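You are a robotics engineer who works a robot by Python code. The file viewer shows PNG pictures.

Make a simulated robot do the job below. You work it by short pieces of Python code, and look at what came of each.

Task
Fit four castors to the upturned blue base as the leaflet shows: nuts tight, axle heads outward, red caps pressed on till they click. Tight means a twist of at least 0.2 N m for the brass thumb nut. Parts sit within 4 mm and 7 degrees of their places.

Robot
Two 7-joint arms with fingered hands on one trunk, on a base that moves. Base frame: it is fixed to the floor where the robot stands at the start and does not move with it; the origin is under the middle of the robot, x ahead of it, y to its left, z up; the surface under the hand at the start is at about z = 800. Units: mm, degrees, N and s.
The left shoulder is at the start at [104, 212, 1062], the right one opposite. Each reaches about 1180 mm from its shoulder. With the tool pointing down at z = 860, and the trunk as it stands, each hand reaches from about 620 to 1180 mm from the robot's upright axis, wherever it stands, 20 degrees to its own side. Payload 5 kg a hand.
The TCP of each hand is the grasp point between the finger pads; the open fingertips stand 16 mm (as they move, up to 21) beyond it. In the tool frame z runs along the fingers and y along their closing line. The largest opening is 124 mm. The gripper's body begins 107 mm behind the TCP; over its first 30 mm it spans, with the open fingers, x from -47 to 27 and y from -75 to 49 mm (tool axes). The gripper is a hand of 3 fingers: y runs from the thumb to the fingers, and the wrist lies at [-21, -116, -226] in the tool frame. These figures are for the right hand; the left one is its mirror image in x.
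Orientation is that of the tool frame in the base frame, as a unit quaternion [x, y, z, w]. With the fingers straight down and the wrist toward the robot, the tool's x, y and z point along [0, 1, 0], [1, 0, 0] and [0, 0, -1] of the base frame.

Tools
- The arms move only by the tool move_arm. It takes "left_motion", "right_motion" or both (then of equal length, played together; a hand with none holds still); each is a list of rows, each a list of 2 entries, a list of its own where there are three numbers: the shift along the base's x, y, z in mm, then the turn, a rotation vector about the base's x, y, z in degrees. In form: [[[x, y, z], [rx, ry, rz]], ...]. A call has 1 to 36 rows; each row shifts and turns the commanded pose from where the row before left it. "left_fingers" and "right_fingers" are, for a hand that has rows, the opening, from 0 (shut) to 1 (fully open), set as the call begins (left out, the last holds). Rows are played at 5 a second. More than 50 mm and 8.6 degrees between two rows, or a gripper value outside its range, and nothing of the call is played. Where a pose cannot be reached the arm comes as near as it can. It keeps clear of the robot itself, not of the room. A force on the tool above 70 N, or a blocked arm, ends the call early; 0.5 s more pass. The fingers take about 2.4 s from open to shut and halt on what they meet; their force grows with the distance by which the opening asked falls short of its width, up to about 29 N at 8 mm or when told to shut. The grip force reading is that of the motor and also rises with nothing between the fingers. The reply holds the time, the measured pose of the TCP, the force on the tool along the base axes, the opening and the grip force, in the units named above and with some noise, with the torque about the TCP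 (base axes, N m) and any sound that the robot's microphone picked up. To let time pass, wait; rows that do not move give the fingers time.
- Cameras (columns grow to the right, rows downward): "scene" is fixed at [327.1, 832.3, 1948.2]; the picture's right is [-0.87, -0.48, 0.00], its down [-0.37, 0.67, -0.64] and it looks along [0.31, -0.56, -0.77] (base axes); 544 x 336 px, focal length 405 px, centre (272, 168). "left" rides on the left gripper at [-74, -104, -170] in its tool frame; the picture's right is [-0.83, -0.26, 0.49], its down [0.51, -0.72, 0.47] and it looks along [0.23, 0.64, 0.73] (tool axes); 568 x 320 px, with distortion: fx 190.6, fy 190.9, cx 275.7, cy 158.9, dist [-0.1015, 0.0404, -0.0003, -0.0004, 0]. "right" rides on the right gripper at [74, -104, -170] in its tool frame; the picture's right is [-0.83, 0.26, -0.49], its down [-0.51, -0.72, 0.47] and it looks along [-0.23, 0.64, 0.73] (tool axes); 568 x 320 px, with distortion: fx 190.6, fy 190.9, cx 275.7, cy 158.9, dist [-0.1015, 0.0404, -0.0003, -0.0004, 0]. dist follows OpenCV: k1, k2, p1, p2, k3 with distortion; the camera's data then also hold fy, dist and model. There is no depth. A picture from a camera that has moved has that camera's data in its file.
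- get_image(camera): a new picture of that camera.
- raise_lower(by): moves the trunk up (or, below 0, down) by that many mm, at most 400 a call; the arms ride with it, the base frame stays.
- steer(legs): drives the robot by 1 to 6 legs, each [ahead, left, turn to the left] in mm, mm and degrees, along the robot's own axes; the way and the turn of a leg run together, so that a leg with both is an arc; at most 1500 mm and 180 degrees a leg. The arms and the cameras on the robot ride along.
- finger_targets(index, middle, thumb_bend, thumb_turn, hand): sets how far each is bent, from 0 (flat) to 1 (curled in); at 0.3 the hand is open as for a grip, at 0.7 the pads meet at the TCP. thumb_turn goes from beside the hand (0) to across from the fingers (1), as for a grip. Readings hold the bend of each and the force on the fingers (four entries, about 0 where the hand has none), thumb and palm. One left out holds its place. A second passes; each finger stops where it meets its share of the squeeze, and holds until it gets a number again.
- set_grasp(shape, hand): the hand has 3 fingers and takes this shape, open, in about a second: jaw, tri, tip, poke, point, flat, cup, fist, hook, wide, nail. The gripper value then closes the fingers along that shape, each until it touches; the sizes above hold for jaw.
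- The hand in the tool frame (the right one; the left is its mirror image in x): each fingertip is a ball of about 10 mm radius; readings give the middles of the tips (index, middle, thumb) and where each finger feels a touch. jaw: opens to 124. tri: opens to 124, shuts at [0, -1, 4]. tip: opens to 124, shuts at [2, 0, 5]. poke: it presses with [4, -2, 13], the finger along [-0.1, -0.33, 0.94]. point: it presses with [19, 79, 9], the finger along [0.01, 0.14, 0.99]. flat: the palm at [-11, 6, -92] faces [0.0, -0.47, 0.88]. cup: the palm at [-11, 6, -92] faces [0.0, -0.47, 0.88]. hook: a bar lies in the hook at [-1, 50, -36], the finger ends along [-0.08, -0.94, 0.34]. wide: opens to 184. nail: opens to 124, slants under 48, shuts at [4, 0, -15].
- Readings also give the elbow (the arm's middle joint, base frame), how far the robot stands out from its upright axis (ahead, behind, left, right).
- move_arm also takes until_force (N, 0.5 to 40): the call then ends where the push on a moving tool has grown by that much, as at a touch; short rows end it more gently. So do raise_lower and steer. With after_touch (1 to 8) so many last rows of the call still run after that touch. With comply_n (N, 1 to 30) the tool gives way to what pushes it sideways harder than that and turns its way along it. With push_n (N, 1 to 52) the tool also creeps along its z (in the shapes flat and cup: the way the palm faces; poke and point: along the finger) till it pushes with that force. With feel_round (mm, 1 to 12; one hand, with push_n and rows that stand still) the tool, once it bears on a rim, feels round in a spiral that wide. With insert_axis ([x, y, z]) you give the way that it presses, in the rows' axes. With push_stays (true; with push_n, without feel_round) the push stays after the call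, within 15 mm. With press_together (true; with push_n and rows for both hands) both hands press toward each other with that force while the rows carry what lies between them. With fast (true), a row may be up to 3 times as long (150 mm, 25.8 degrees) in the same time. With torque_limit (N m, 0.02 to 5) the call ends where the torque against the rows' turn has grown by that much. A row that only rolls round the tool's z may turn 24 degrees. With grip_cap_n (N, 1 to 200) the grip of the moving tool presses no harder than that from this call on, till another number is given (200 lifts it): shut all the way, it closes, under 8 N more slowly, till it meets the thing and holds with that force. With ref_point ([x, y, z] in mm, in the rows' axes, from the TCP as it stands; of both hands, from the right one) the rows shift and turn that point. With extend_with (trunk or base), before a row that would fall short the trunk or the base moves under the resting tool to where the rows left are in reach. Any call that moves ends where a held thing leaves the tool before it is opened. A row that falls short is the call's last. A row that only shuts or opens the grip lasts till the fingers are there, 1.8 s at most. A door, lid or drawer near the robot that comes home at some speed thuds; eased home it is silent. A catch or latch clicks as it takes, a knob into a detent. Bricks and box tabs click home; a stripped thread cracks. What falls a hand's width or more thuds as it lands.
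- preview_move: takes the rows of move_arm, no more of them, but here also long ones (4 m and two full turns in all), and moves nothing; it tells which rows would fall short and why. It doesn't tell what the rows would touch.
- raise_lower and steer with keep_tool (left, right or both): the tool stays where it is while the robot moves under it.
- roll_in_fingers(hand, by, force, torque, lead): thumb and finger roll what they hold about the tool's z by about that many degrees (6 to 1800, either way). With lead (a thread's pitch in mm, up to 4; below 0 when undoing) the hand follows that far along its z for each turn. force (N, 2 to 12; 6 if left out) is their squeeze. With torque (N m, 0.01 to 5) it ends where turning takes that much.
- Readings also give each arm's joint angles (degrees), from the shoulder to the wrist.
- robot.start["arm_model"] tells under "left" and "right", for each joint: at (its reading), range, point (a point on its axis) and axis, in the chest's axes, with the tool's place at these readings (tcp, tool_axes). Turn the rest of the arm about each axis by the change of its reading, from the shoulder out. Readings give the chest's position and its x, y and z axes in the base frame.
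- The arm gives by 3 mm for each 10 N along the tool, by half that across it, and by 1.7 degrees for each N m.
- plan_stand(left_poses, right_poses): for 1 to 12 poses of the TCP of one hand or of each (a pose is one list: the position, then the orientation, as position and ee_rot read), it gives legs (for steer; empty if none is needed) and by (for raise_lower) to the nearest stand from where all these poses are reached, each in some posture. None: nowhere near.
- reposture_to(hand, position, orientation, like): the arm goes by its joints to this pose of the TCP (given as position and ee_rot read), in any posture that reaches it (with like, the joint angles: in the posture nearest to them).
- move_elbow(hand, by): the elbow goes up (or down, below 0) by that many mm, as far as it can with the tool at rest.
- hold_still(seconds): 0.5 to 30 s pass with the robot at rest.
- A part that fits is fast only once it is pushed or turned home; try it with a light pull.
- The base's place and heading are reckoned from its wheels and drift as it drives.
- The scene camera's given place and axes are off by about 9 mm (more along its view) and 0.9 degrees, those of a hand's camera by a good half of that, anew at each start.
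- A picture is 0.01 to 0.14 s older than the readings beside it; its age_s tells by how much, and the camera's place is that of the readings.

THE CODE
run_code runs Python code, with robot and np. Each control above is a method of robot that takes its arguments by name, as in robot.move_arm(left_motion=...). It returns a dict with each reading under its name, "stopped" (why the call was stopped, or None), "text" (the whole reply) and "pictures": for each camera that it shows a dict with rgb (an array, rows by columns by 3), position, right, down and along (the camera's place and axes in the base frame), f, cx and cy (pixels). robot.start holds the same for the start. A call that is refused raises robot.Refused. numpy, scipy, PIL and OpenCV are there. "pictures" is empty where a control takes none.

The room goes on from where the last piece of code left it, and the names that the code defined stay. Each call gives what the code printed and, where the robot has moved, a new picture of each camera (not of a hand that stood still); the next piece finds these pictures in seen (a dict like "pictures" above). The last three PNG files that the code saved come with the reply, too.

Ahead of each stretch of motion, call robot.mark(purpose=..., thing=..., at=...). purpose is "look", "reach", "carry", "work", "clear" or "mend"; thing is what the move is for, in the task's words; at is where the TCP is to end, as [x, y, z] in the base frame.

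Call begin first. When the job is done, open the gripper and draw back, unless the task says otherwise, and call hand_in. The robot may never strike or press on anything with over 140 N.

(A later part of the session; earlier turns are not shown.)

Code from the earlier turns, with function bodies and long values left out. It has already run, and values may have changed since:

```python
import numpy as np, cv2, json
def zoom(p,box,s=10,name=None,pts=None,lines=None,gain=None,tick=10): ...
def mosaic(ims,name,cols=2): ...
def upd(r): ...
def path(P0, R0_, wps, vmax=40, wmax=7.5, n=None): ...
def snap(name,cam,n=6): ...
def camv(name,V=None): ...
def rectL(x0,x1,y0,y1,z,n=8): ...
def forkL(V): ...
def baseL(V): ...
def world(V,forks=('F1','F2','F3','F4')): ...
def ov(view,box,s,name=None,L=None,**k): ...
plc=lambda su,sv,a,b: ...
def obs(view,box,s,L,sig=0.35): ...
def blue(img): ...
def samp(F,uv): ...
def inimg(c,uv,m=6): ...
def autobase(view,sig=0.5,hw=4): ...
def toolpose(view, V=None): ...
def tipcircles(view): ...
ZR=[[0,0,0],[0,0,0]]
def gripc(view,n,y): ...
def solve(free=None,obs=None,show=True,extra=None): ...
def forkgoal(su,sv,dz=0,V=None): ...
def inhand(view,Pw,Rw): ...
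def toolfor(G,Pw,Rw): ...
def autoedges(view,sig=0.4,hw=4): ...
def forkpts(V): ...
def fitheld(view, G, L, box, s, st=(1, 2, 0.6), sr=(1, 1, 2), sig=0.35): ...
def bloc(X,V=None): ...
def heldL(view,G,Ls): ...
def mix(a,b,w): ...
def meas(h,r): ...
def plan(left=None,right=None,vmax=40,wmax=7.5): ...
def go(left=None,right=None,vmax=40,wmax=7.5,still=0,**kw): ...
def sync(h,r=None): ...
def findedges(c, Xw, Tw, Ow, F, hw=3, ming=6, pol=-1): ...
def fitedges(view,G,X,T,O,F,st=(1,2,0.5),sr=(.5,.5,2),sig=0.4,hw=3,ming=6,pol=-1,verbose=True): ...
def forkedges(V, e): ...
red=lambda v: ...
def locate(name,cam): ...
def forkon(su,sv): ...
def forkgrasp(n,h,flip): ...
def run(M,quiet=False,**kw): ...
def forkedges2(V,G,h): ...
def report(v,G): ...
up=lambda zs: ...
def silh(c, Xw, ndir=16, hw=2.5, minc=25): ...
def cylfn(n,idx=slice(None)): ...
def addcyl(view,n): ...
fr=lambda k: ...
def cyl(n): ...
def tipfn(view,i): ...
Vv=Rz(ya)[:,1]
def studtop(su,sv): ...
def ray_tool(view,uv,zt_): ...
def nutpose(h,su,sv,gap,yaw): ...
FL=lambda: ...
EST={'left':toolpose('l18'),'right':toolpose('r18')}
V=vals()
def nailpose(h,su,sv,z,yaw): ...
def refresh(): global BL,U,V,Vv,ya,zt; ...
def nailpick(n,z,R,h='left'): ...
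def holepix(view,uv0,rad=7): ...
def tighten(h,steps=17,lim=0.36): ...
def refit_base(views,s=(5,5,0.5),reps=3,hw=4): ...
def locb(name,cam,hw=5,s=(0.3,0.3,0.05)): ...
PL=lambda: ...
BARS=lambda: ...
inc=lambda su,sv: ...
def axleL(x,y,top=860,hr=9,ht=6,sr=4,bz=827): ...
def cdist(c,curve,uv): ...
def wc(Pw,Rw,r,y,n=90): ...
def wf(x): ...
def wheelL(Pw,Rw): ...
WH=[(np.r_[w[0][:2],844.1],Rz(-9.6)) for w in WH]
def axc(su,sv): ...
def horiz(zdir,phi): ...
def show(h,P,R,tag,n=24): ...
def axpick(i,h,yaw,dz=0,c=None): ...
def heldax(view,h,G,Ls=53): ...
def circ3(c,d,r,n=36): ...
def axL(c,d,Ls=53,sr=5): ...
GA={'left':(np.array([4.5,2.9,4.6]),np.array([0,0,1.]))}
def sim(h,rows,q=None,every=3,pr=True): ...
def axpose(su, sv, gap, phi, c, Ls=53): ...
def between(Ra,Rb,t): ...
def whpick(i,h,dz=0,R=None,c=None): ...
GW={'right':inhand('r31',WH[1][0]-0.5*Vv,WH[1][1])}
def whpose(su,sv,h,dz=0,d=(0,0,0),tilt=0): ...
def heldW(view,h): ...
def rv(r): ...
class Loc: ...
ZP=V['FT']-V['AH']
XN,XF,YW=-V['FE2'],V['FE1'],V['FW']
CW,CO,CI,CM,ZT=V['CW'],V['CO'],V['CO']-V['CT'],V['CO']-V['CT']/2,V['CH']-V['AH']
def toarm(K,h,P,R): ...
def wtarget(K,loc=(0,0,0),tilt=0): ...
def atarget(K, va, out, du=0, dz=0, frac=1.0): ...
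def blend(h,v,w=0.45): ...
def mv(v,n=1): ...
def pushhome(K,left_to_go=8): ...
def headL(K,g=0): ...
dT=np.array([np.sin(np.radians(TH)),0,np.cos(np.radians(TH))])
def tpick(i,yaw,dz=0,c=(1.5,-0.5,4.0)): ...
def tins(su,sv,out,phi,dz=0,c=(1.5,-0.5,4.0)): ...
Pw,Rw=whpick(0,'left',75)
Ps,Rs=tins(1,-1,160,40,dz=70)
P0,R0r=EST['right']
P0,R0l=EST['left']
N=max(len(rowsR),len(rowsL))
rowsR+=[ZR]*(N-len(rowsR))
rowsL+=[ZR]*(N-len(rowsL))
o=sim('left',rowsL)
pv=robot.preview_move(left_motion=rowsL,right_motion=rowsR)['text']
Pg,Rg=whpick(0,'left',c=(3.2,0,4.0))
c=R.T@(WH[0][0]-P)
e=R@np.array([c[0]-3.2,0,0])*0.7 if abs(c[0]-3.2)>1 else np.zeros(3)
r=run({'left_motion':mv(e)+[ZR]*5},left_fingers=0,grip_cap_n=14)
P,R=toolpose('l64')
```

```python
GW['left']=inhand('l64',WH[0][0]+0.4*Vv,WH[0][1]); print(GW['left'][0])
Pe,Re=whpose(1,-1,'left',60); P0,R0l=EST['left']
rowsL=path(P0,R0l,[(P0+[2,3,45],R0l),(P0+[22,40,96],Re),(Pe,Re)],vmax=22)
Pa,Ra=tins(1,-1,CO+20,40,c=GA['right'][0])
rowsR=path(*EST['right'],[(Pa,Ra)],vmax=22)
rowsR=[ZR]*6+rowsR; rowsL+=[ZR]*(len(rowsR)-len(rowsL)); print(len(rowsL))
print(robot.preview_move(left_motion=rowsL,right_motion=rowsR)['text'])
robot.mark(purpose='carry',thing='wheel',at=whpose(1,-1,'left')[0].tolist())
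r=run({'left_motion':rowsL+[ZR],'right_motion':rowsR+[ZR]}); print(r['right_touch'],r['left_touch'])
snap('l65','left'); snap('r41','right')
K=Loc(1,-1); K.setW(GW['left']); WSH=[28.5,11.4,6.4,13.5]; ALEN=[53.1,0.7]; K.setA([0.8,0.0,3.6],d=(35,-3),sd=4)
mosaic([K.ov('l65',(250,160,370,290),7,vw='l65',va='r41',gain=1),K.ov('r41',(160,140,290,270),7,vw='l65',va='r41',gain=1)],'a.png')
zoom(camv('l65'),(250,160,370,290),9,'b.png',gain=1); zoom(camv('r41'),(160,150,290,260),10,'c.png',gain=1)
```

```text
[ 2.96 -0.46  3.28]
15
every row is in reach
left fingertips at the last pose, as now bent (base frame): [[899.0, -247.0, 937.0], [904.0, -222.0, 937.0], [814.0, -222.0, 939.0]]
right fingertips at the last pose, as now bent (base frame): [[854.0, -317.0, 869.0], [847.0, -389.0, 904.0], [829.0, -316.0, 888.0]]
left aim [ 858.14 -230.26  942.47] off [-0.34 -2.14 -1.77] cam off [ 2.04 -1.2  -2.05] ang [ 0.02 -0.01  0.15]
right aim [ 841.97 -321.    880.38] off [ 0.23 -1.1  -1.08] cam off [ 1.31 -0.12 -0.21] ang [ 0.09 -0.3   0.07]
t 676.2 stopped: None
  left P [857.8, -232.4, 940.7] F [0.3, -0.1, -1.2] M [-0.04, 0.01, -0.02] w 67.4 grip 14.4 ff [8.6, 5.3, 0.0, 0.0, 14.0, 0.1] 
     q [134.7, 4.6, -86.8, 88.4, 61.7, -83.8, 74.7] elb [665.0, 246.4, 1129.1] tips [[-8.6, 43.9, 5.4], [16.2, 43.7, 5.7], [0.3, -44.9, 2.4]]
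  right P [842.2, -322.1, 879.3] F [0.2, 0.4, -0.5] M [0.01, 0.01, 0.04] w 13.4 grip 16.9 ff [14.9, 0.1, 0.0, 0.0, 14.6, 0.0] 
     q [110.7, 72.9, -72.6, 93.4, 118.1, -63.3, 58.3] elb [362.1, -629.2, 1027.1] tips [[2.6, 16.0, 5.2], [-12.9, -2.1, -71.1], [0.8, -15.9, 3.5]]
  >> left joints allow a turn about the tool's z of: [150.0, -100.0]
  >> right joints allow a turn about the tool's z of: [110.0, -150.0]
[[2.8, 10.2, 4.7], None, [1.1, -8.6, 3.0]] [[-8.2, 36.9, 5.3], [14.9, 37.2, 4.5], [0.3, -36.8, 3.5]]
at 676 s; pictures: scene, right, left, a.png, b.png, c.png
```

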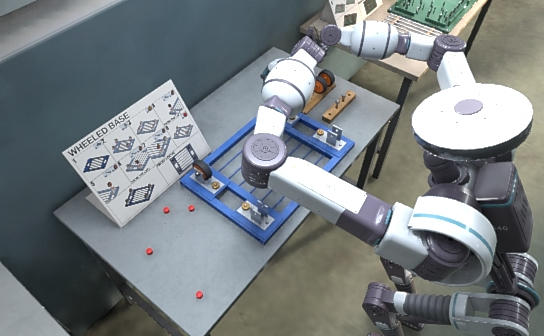

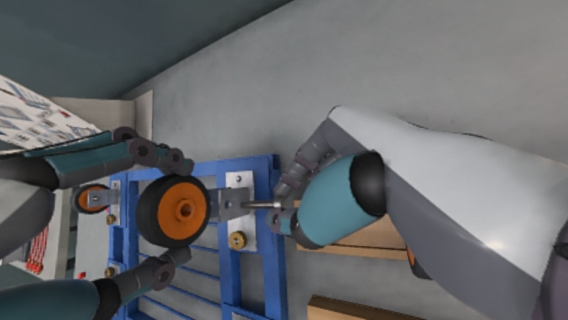

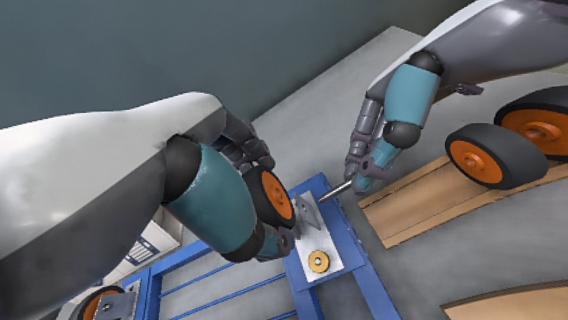

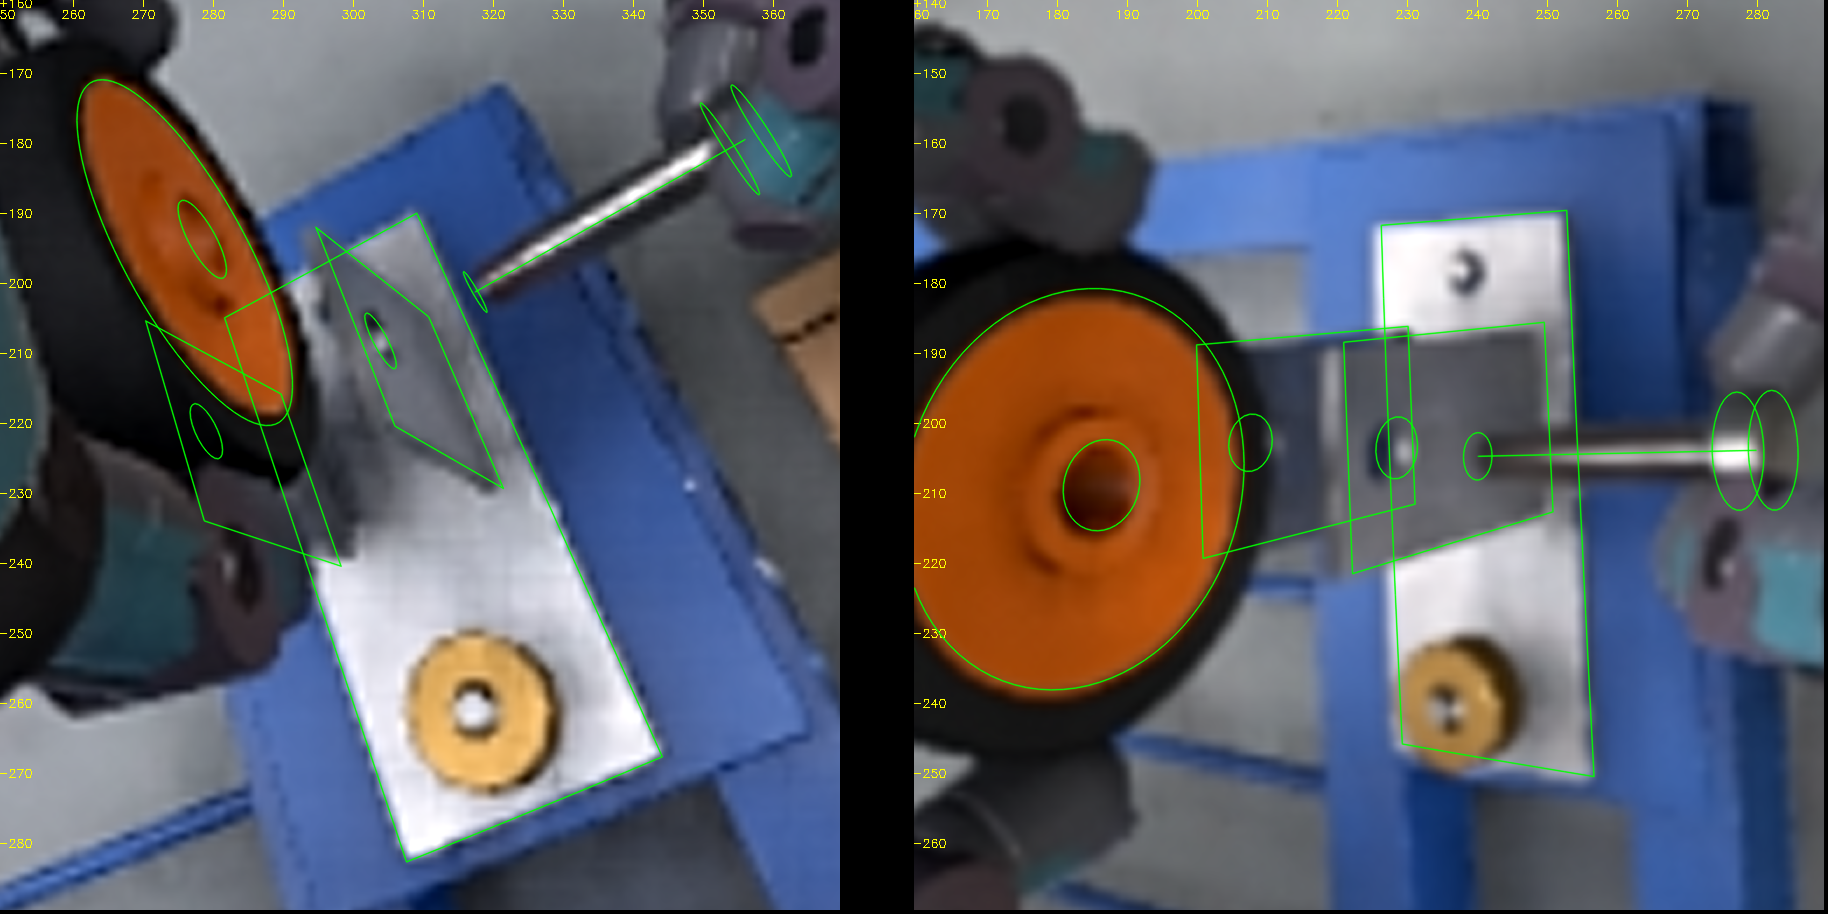

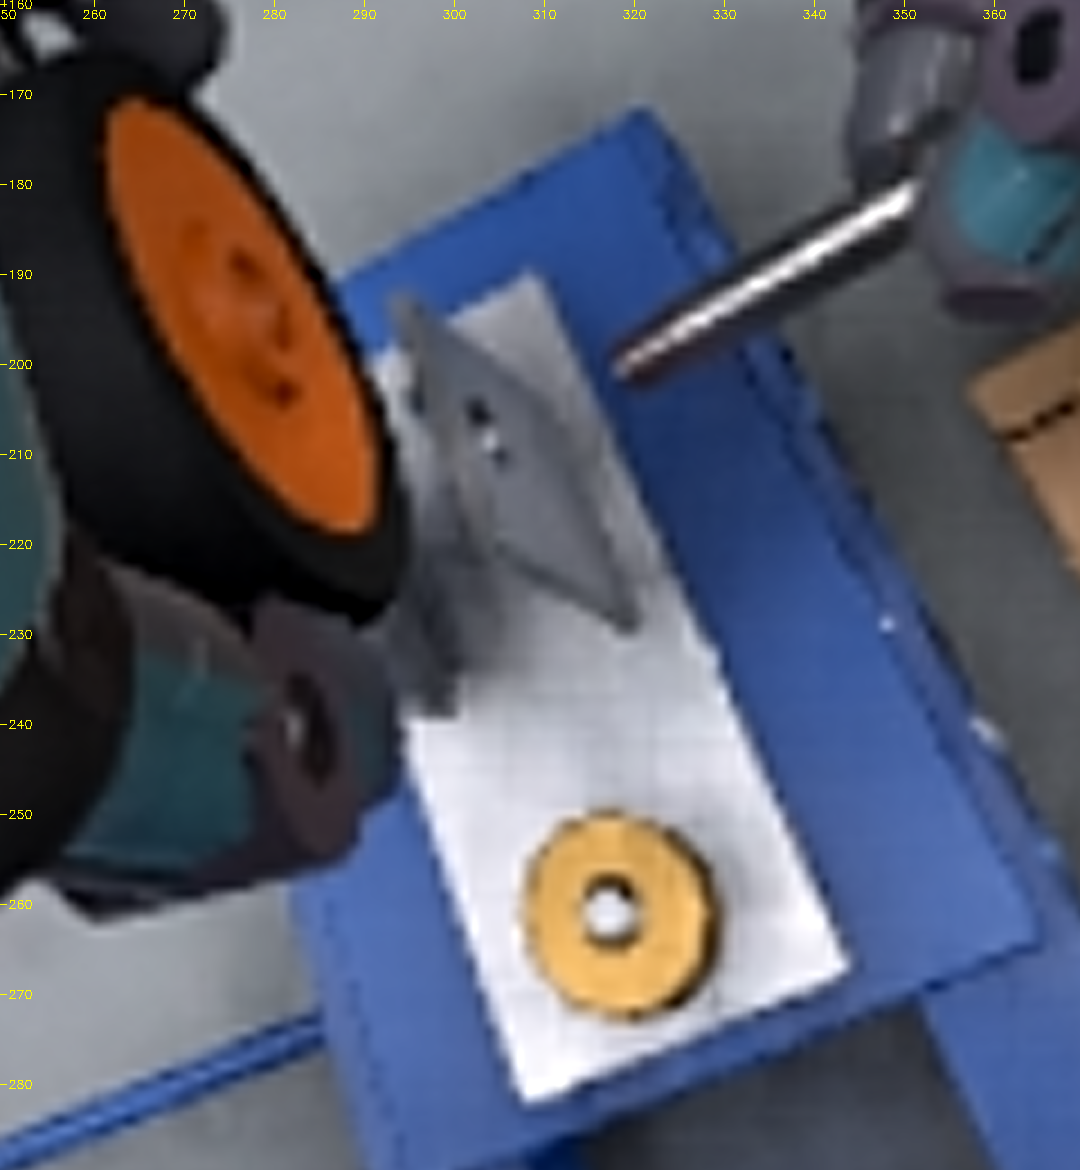

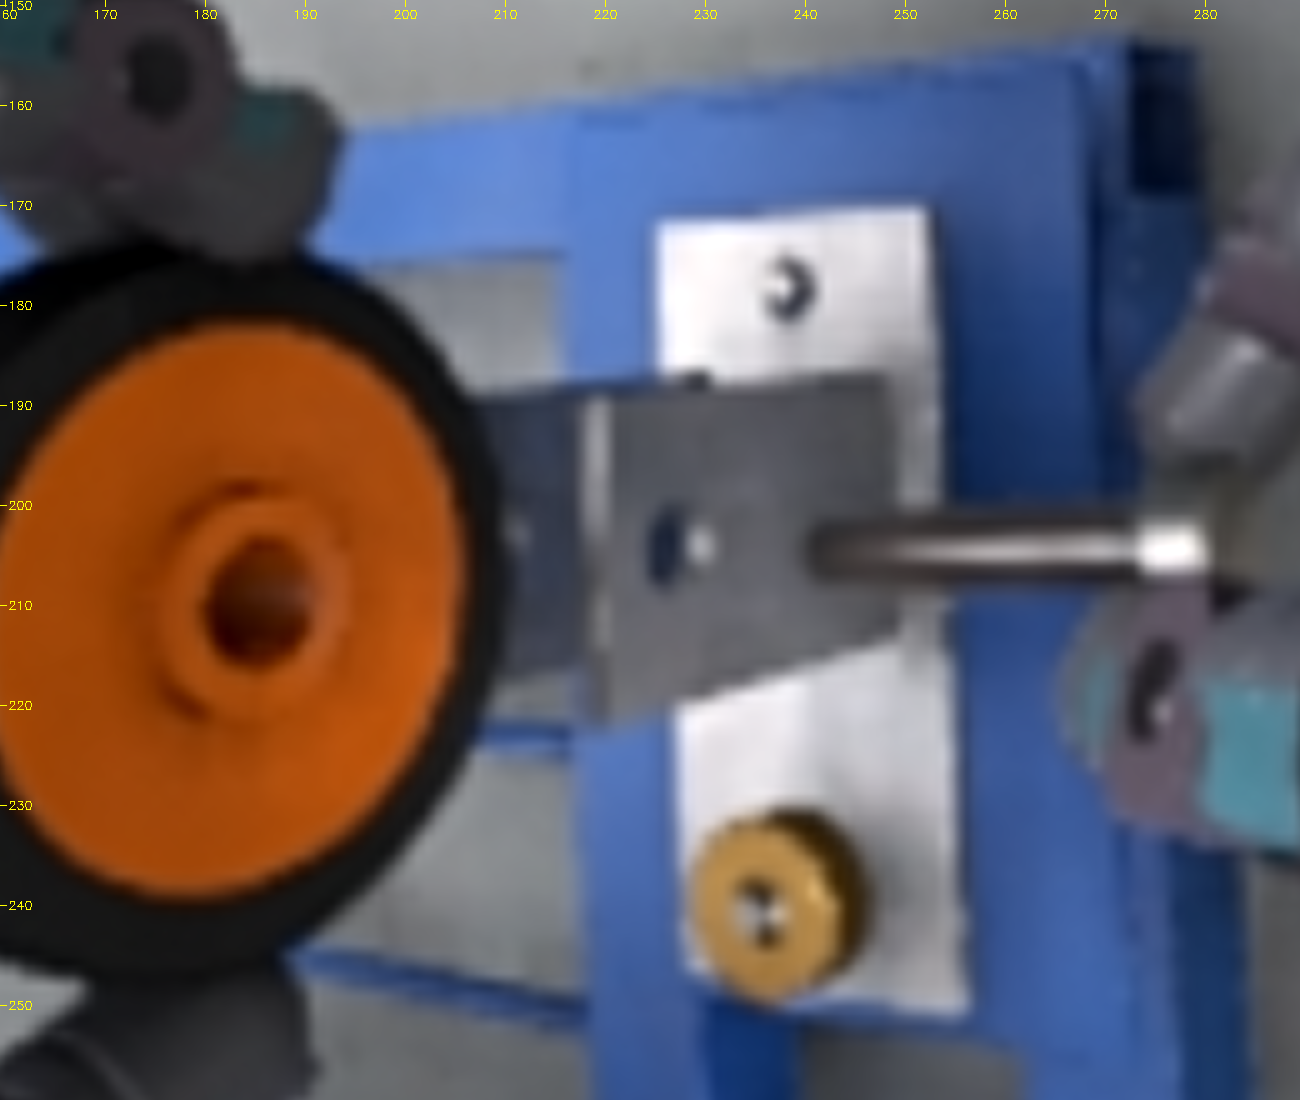

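```python
STUD=[-58,0,-31.5]
K.add('l65',(250,160),9,[('p',[XN,YW,ZP],(852,966)),('p',[XN,-YW,ZP],(527,1106)),('p',[XF,YW,ZP],(533,272)),('p',STUD,(609,912),0.6),('p',[-CW,CO,ZP],(640,632),.6),('p',[CW,CM,ZT],(398,292),.7),('p',[-CW,-CI,ZP],(458,715),.6),('p',[0,CO,0],(487,433),.5),
 ('o',1,[(135,95),(104,145),(125,250),(190,380),(270,485),(345,534),(378,490),(355,385),(290,255),(210,145)]),('ax',0,[(905,203),(770,285),(635,362)],0.4),('tip',0,(620,371),0.7)],other='r41')
K.add('r41',(160,150),10,[('p',[XF,YW,ZP],(930,205)),('p',[XF,-YW,ZP],(657,222)),('p',[XN,YW,ZP],(970,1012)),('p',STUD,(758,912),.6),('p',[CW,CM,ZT],(595,395),.4),('p',[-CW,CM,ZT],(600,730),.5),('p',[CW,CO,ZP],(886,372),.5),('p',[-CW,CO,ZP],(900,636),.5),('p',[0,CO,0],(682,545),.5),
 ('o',1,[(20,430),(110,355),(240,321),(360,360),(440,450),(465,570),(435,710),(350,825),(250,885),(170,894),(70,855),(10,780)]),('h',1,[(205,610),(262,537),(312,600),(255,666)]),('ax',0,[(830,551),(980,549),(1120,546)],0.3),('tip',1,(815,551),0.7)],other='l65')
K.add('r39',(225,170),10,[('tip',1,(157,355),0.8),('ax',0,[(300,354),(430,354)],0.6)])
K.solve(); K.report('l65','r41')
```

```text
cost 26.8 n 74 {'wt': [-0.67, 0.75, -0.02], 'wr': [0.08, 0.21, -0.9], 'wo': [28.6, 11.23, 6.41, 13.6], 'ac': [0.79, -0.2, 3.69], 'ad': [34.21, -2.41], 'al': [53.18], 'leftt': [-0.41, 0.31, 0.14], 'leftr': [-0.06, 0.03, -0.19], 'rightt': [0.3, -0.55, -0.97], 'rightr': [0.04, 0.19, -0.13]}
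 big r41 o 1 [ 1.5  0.5 -0.4 -0.5  0.3  0.3  0.1 -0.2  0.1  0.1 -0.1 -0.6]
wheel u,v,z, du/dv,dz/dv [ 2.47 -1.24 58.12 -0.86  0.16] sd [0.34 0.6  0.58 0.4  0.42]
tip   u,v,z, du/dv,dz/dv [ -0.59 -38.94  -0.32  -1.97   0.82] sd [0.33 0.68 0.92 0.52 1.18]
at 676 s; pictures: none, as the robot has not moved
```

```python
blend('left','l65'); blend('right','r41')
W=[wtarget(K,(0,0,46)),wtarget(K,(0,0,20)),wtarget(K,(0,0,0))]; A=[atarget(K,'r41',25,frac=0.9)]
r=go(left=W,right=A,vmax=6,still=1,until_force=4)
snap('l66','left'); snap('r42','right'); K.view('l66'); K.view('r42'); K.solve(False); K.report('l66','r42')
mosaic([K.ov('l66',(250,150,350,280),8,vw='l66',va='r42',gain=1),K.ov('r42',(190,160,290,265),10,vw='l66',va='r42',gain=1)],'a.png')
mosaic([K.ov('l66',(250,150,350,280),8,L=[],gain=1),K.ov('r42',(190,160,290,265),10,L=[],gain=1)][:1],'b.png',1); zoom(camv('r42'),(190,160,290,265),10,'c.png',gain=1)
```

```text
left aim [ 857.9  -229.75  882.32] off [-1.1   0.35  0.18] cam off [-1.49  0.95 -1.39] ang [ 0.33  0.02 -0.12]
right aim [ 844.62 -307.31  881.12] off [-0.12 -0.09 -1.32] cam off [ 0.68  0.06 -0.45] ang [-0.04  0.13  0.22]
t 679.2 stopped: None
  left P [856.8, -229.4, 882.5] F [0.0, -1.0, -0.8] M [-0.07, 0.04, 0.03] w 67.9 grip 14.0 ff [8.5, 4.6, 0.0, 0.0, 13.5, 0.0] 
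     q [130.9, 5.3, -89.6, 90.1, 57.9, -80.9, 76.3] elb [670.2, 249.7, 1101.2] tips [[-9.0, 43.5, 5.6], [14.6, 43.6, 4.6], [-0.3, -46.1, 4.1]]
  right P [844.5, -307.4, 879.8] F [-0.1, -0.2, -0.2] M [0.01, 0.0, -0.04] w 13.4 grip 16.6 ff [15.0, 0.0, 0.0, 0.1, 14.7, 0.0] 
     q [111.8, 72.7, -73.9, 95.4, 115.8, -61.7, 62.3] elb [368.9, -627.3, 1030.0] tips [[2.6, 16.0, 5.2], [-12.9, -2.1, -71.1], [0.1, -15.5, 3.4]]
  >> left joints allow a turn about the tool's z of: [160.0, -110.0]
  >> right joints allow a turn about the tool's z of: [110.0, -150.0]
wheel u,v,z, du/dv,dz/dv [-1.63  0.69 -1.38  0.12  0.32] sd [0.89 1.01 1.   0.41 0.42]
tip   u,v,z, du/dv,dz/dv [  0.44 -24.83  -0.51  -0.42   0.02] sd [0.89 1.06 1.23 0.52 1.18]
at 679 s; pictures: scene, right, left, b.png, c.png
```

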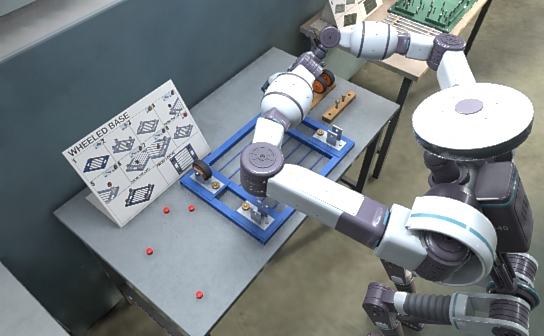

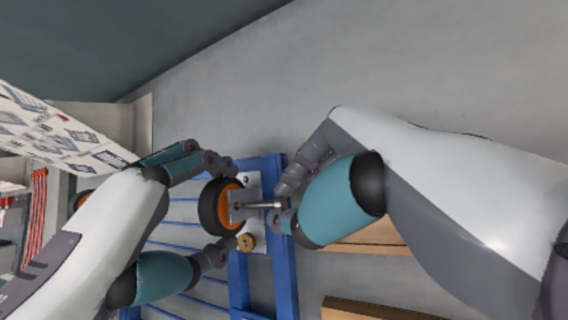

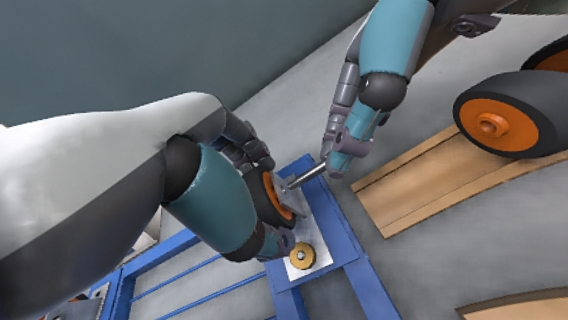

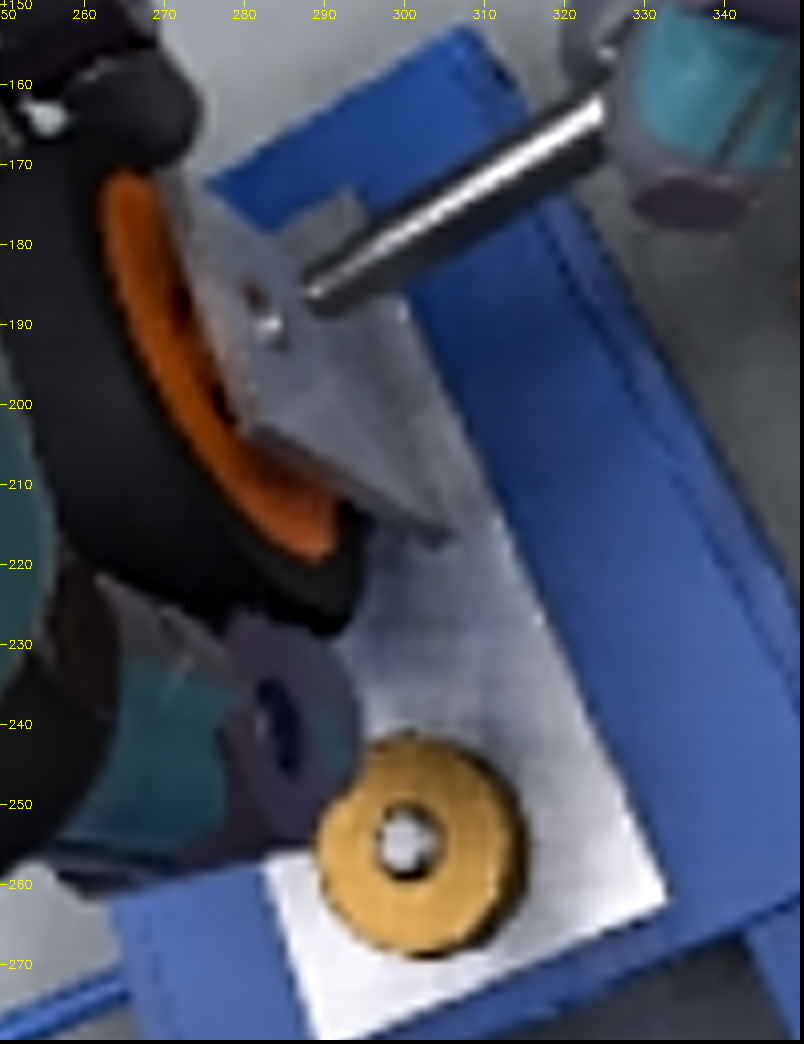

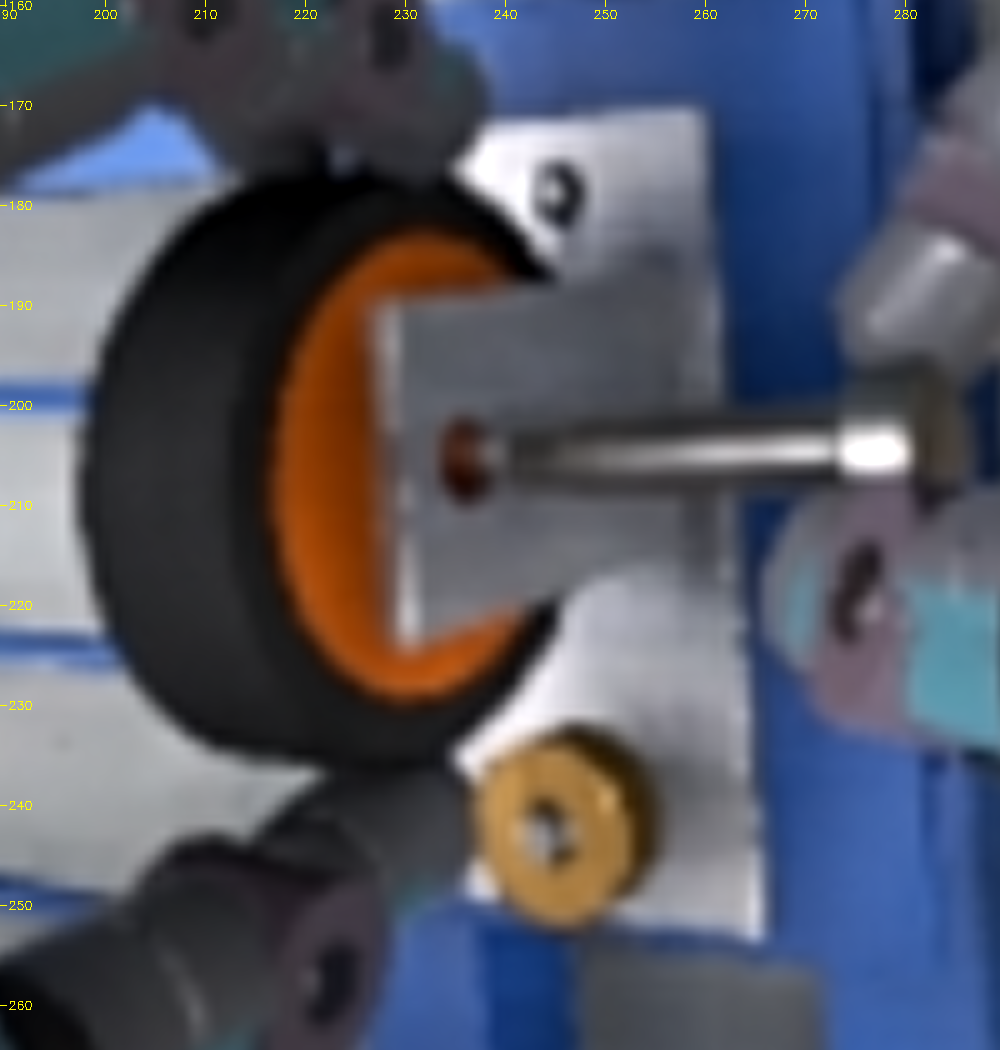

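```python
K.add('l66',(250,150),8,[('p',[XN,YW,ZP],(672,902)),('p',[XF,YW,ZP],(352,182),.5),('p',STUD,(402,843),0.6),('p',[-CW,CO,ZP],(455,542),.6),('p',[-CW,CM,ZT],(247,432),.6),('p',[0,CO,0],(268,315),.5),
 ('o',1,[(125,170),(101,215),(122,305),(170,410),(245,515),(312,558),(338,530)]),('ax',0,[(590,128),(460,205),(325,292)],0.4),('tip',0,(308,302),0.7)],other='r42')
K.add('r42',(190,160),10,[('p',[XF,YW,ZP],(706,106)),('p',[XN,YW,ZP],(768,942)),('p',STUD,(545,830),.6),('p',[CW,CM,ZT],(385,303),.4),('p',[-CW,CM,ZT],(410,655),.5),('p',[0,CM,0],(465,462),.4),
 ('o',1,[(490,255),(430,230),(350,258),(295,345),(271,470),(288,590),(340,670),(410,698),(480,670)]),('ax',0,[(540,458),(680,455),(820,451)],0.3)],other='l66')
K.solve(); K.report('l66','r42')
```

```text
cost 54.0 n 122 {'wt': [-0.7, 0.49, 0.05], 'wr': [-0.02, 0.73, -0.85], 'wo': [28.54, 11.33, 6.42, 13.55], 'ac': [0.58, -0.35, 3.58], 'ad': [33.97, -2.37], 'al': [52.97], 'leftt': [0.58, 0.13, 0.09], 'leftr': [-0.03, 0.16, -0.12], 'rightt': [0.71, 0.35, -1.43], 'rightr': [0.1, 0.13, -0.01]}
 big r41 o 1 [ 1.8  0.7 -0.3 -0.5  0.3  0.3  0.1 -0.3  0.   0.1 -0.  -0.4]
 big l66 p [np.float64(-19.794090948741307), np.float64(17.111929391965717), np.float64(12.453193339928795)] [ 1.4 -0.2]
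 big l66 o 1 [-0.3 -0.8 -0.6 -0.2  0.   0.1  0.2]
 big r42 p [-58, 0, -31.5] [-0.2  1.4]
wheel u,v,z, du/dv,dz/dv [-0.04  0.61 -1.48  0.09  0.86] sd [0.24 0.44 0.5  0.33 0.36]
tip   u,v,z, du/dv,dz/dv [  0.3  -23.57  -1.12  -0.67  -0.1 ] sd [0.28 0.55 0.69 0.43 0.95]
at 679 s; pictures: none, as the robot has not moved
```

```python
def insert(K,vw,va,end=-22.5,wv=0.0):
    hA,hW=K.hA,K.hW; blend(hW,vw,0.6); blend(hA,va,0.5)
    A=[atarget(K,va,16,frac=0.5),atarget(K,va,end,frac=0.5)]
    robot.mark(purpose='work',thing='axle',at=A[-1][0].tolist())
    rowsA=path(*EST[hA],A,vmax=4.5); rowsW=path(*EST[hW],[wtarget(K,(0,wv,0))],n=2); rowsW+=[ZR]*(len(rowsA)-2)
    print(len(rowsA),np.sum([x[0] for x in rowsW],0))
    return run({hA+'_motion':rowsA,hW+'_motion':rowsW},until_force=5)
r=insert(K,'l66','r42',wv=0.3)
snap('l67','left'); snap('r43','right'); K.view('l67'); K.view('r43'); K.solve(False); K.report('l67','r43')
mosaic([K.ov('l67',(250,150,330,230),10,L=[],gain=1),K.ov('r43',(220,165,300,245),10,L=[],gain=1)],'a.png')
```

```text
13 [ 0.38 -0.18  1.12]
right aim [ 853.   -261.1   881.68] off [-2.5  -1.6  -0.18] cam off [-1.88 -1.41  0.3 ] ang [-0.11  0.02 -0.04]
left aim [ 857.24 -229.27  882.46] off [ 0.36 -0.03  0.34] cam off [-0.63  0.37  1.65] ang [-0.19 -0.01 -0.  ]
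t 682.1 stopped: None
  right P [850.5, -262.7, 881.5] F [1.5, -1.3, 0.3] M [-0.05, 0.0, -0.04] w 13.3 grip 17.4 ff [15.8, 0.0, 0.1, 0.0, 14.8, 0.0] 
     q [114.6, 70.5, -76.3, 98.5, 113.0, -59.2, 68.4] elb [385.3, -621.7, 1027.2] tips [[2.6, 16.0, 5.2], [-12.9, -2.1, -71.1], [0.1, -15.5, 3.4]]
  left P [857.6, -229.3, 882.8] F [-0.2, 0.7, -1.5] M [0.0, 0.01, -0.03] w 67.9 grip 13.9 ff [8.4, 4.9, 0.1, 0.0, 13.5, 0.1] 
     q [131.8, 5.7, -89.7, 90.5, 58.5, -80.2, 76.9] elb [671.5, 253.8, 1101.9] tips [[-8.6, 43.1, 4.7], [14.6, 43.6, 4.6], [-0.3, -46.6, 4.0]]
  >> left joints allow a turn about the tool's z of: [160.0, -90.0]
  >> right joints allow a turn about the tool's z of: [120.0, -160.0]
wheel u,v,z, du/dv,dz/dv [-0.68  0.55  1.64  0.   -0.18] sd [0.76 0.85 0.84 0.33 0.36]
tip   u,v,z, du/dv,dz/dv [-1.56 20.78  0.19 -0.3  -0.16] sd [0.78 0.89 0.99 0.43 0.95]
at 682 s; pictures: scene, right, a.png
```

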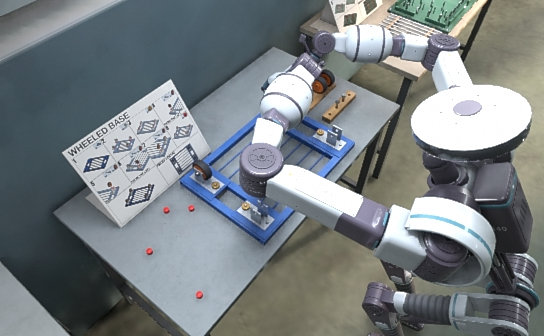

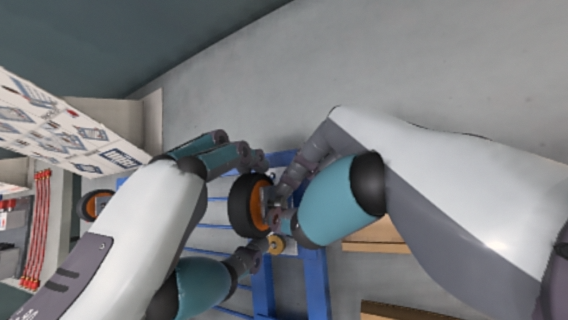

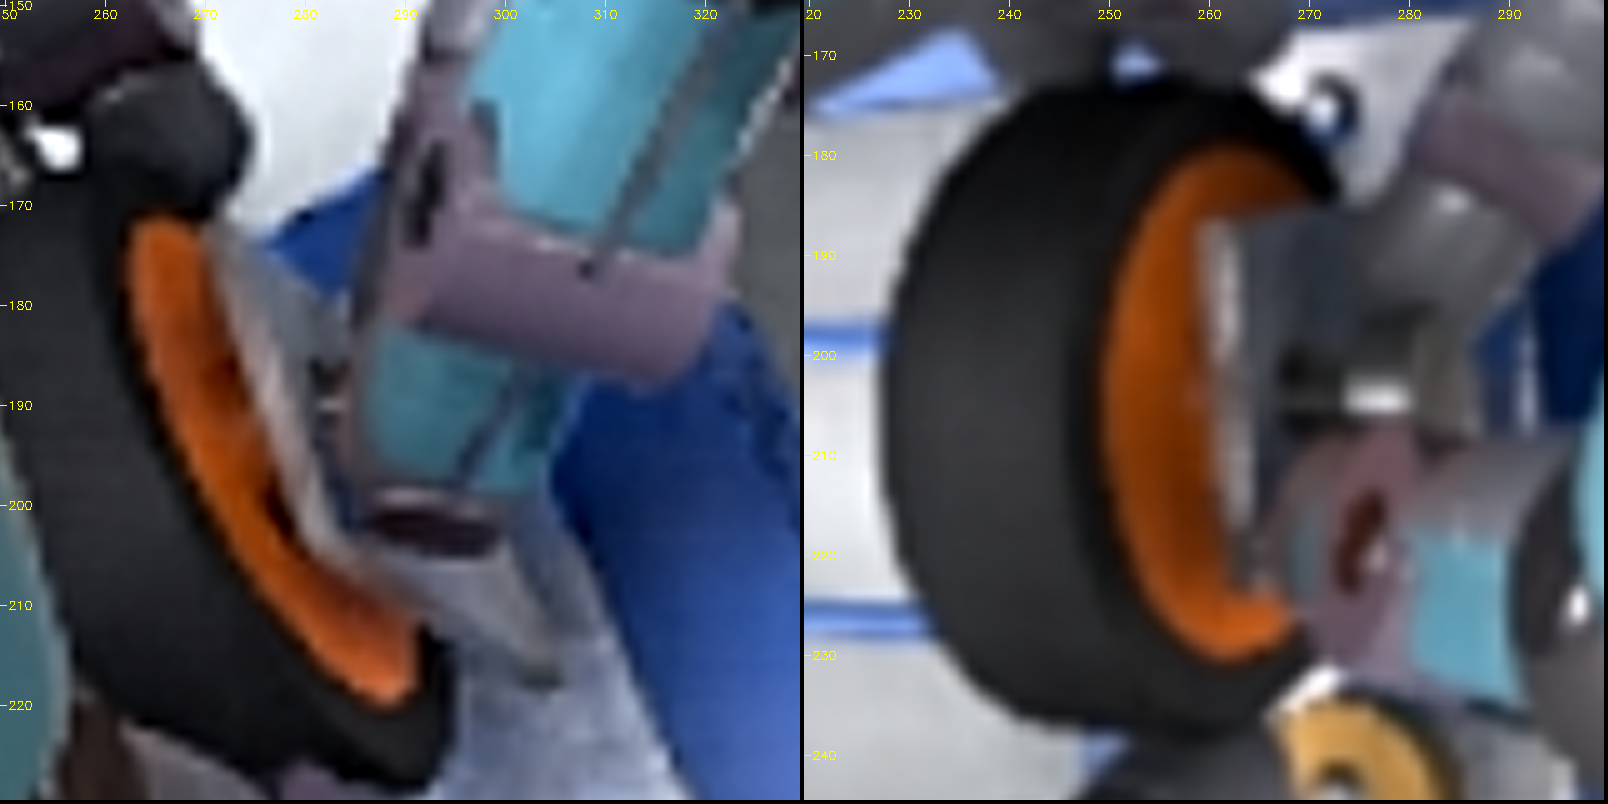

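```python
def pushhome(K,togo=8,op=0.15,back=13):
    h=K.hA; o=K.sv*Vv; k=h+'_motion'
    run({k:[ZR]*2+mv(4*o)+mv((back-7)*o)+mv(3*o)},quiet=True,**{h+'_fingers':op})
    P1=EST[h][0].copy()
    r=run({k:[ZR]*2+mv(-(togo+6)*o,7)},until_force=4,grip_cap_n=10,**{h+'_fingers':0})
    print('pushed',(P1-EST[h][0])@o, r[h+'_touch']); return r
r=pushhome(K,10.5,0.22,15)
snap('l68','left'); snap('r44','right'); K.view('l68'); K.view('r44'); K.solve(False); print(K.loc(K.tool('r44')[0]),K.loc(K.tool('r43')[0]))
mosaic([K.ov('l68',(250,150,330,230),10,L=headL(K),gain=1),K.ov('r44',(220,165,300,245),10,L=headL(K)+K.lines(),gain=1)],'a.png')
```

```text
right aim [ 852.63 -260.52  882.24] off [-2.33 -7.78 -2.14] cam off [-1.07 -8.83 -1.23] ang [ 0.   -0.05 -0.08]
t 687.7 stopped: stopped in row 9 (right hand): the force on the tool changed by as much as was asked; the commanded pose now lies on the row's line, as far along as the tool got
  right P [850.3, -268.3, 880.1] F [-0.8, -1.2, -0.4] M [0.01, 0.01, -0.01] w 0.0 grip 9.2 ff [0.0, 0.0, 0.0, 0.0, 0.0, 0.0] 
     q [113.9, 70.7, -75.4, 98.0, 113.1, -59.6, 67.8] elb [380.9, -621.2, 1028.0] tips [[4.1, 4.1, 5.1], [-13.1, -5.3, -57.2], [-0.9, -11.1, 5.0]]
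  >> right joints allow a turn about the tool's z of: [120.0, -160.0]
  >> stopped in row 9 (right hand): the force on the tool changed by as much as was asked; the commanded pose now lies on the row's line, as far along as the tool got
Traceback (most recent call last):
  File "code122", line 7, in <module>
    r=pushhome(K,10.5,0.22,15)
  File "code122", line 6, in pushhome
    print('pushed',(P1-EST[h][0])@o, r[h+'_touch']); return r
                                     ~^^^^^^^^^^^^
KeyError: 'right_touch'
at 688 s; pictures: scene, right
```

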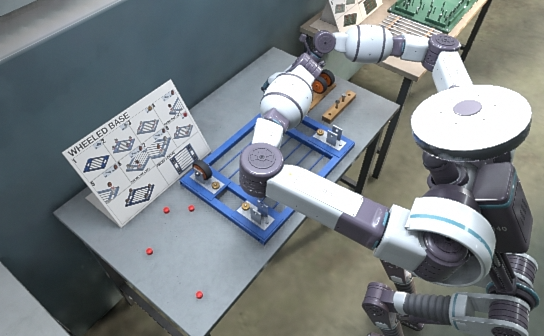

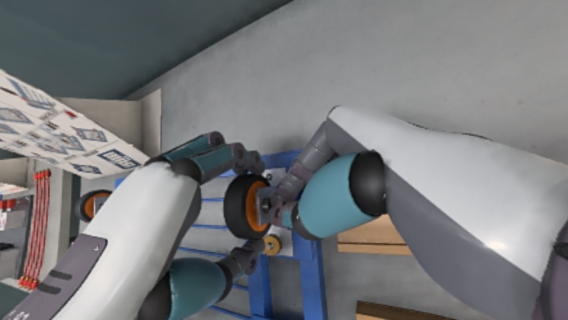

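```python
snap('l68','left'); snap('r44','right'); K.view('l68'); K.view('r44'); K.solve(False); print(K.loc(K.tool('r44')[0]),K.loc(K.tool('r43')[0]))
mosaic([K.ov('l68',(255,160,315,220),14,L=headL(K),gain=1),K.ov('r44',(240,175,300,235),14,L=headL(K)+K.lines(),gain=1),K.ov('l68',(255,160,315,220),14,L=[],gain=1),K.ov('r44',(240,175,300,235),14,L=[],gain=1)],'a.png')
```

```text
[  1.53 -42.13   0.39] [ -0.11 -35.49   1.35]
at 688 s; pictures: a.png
```

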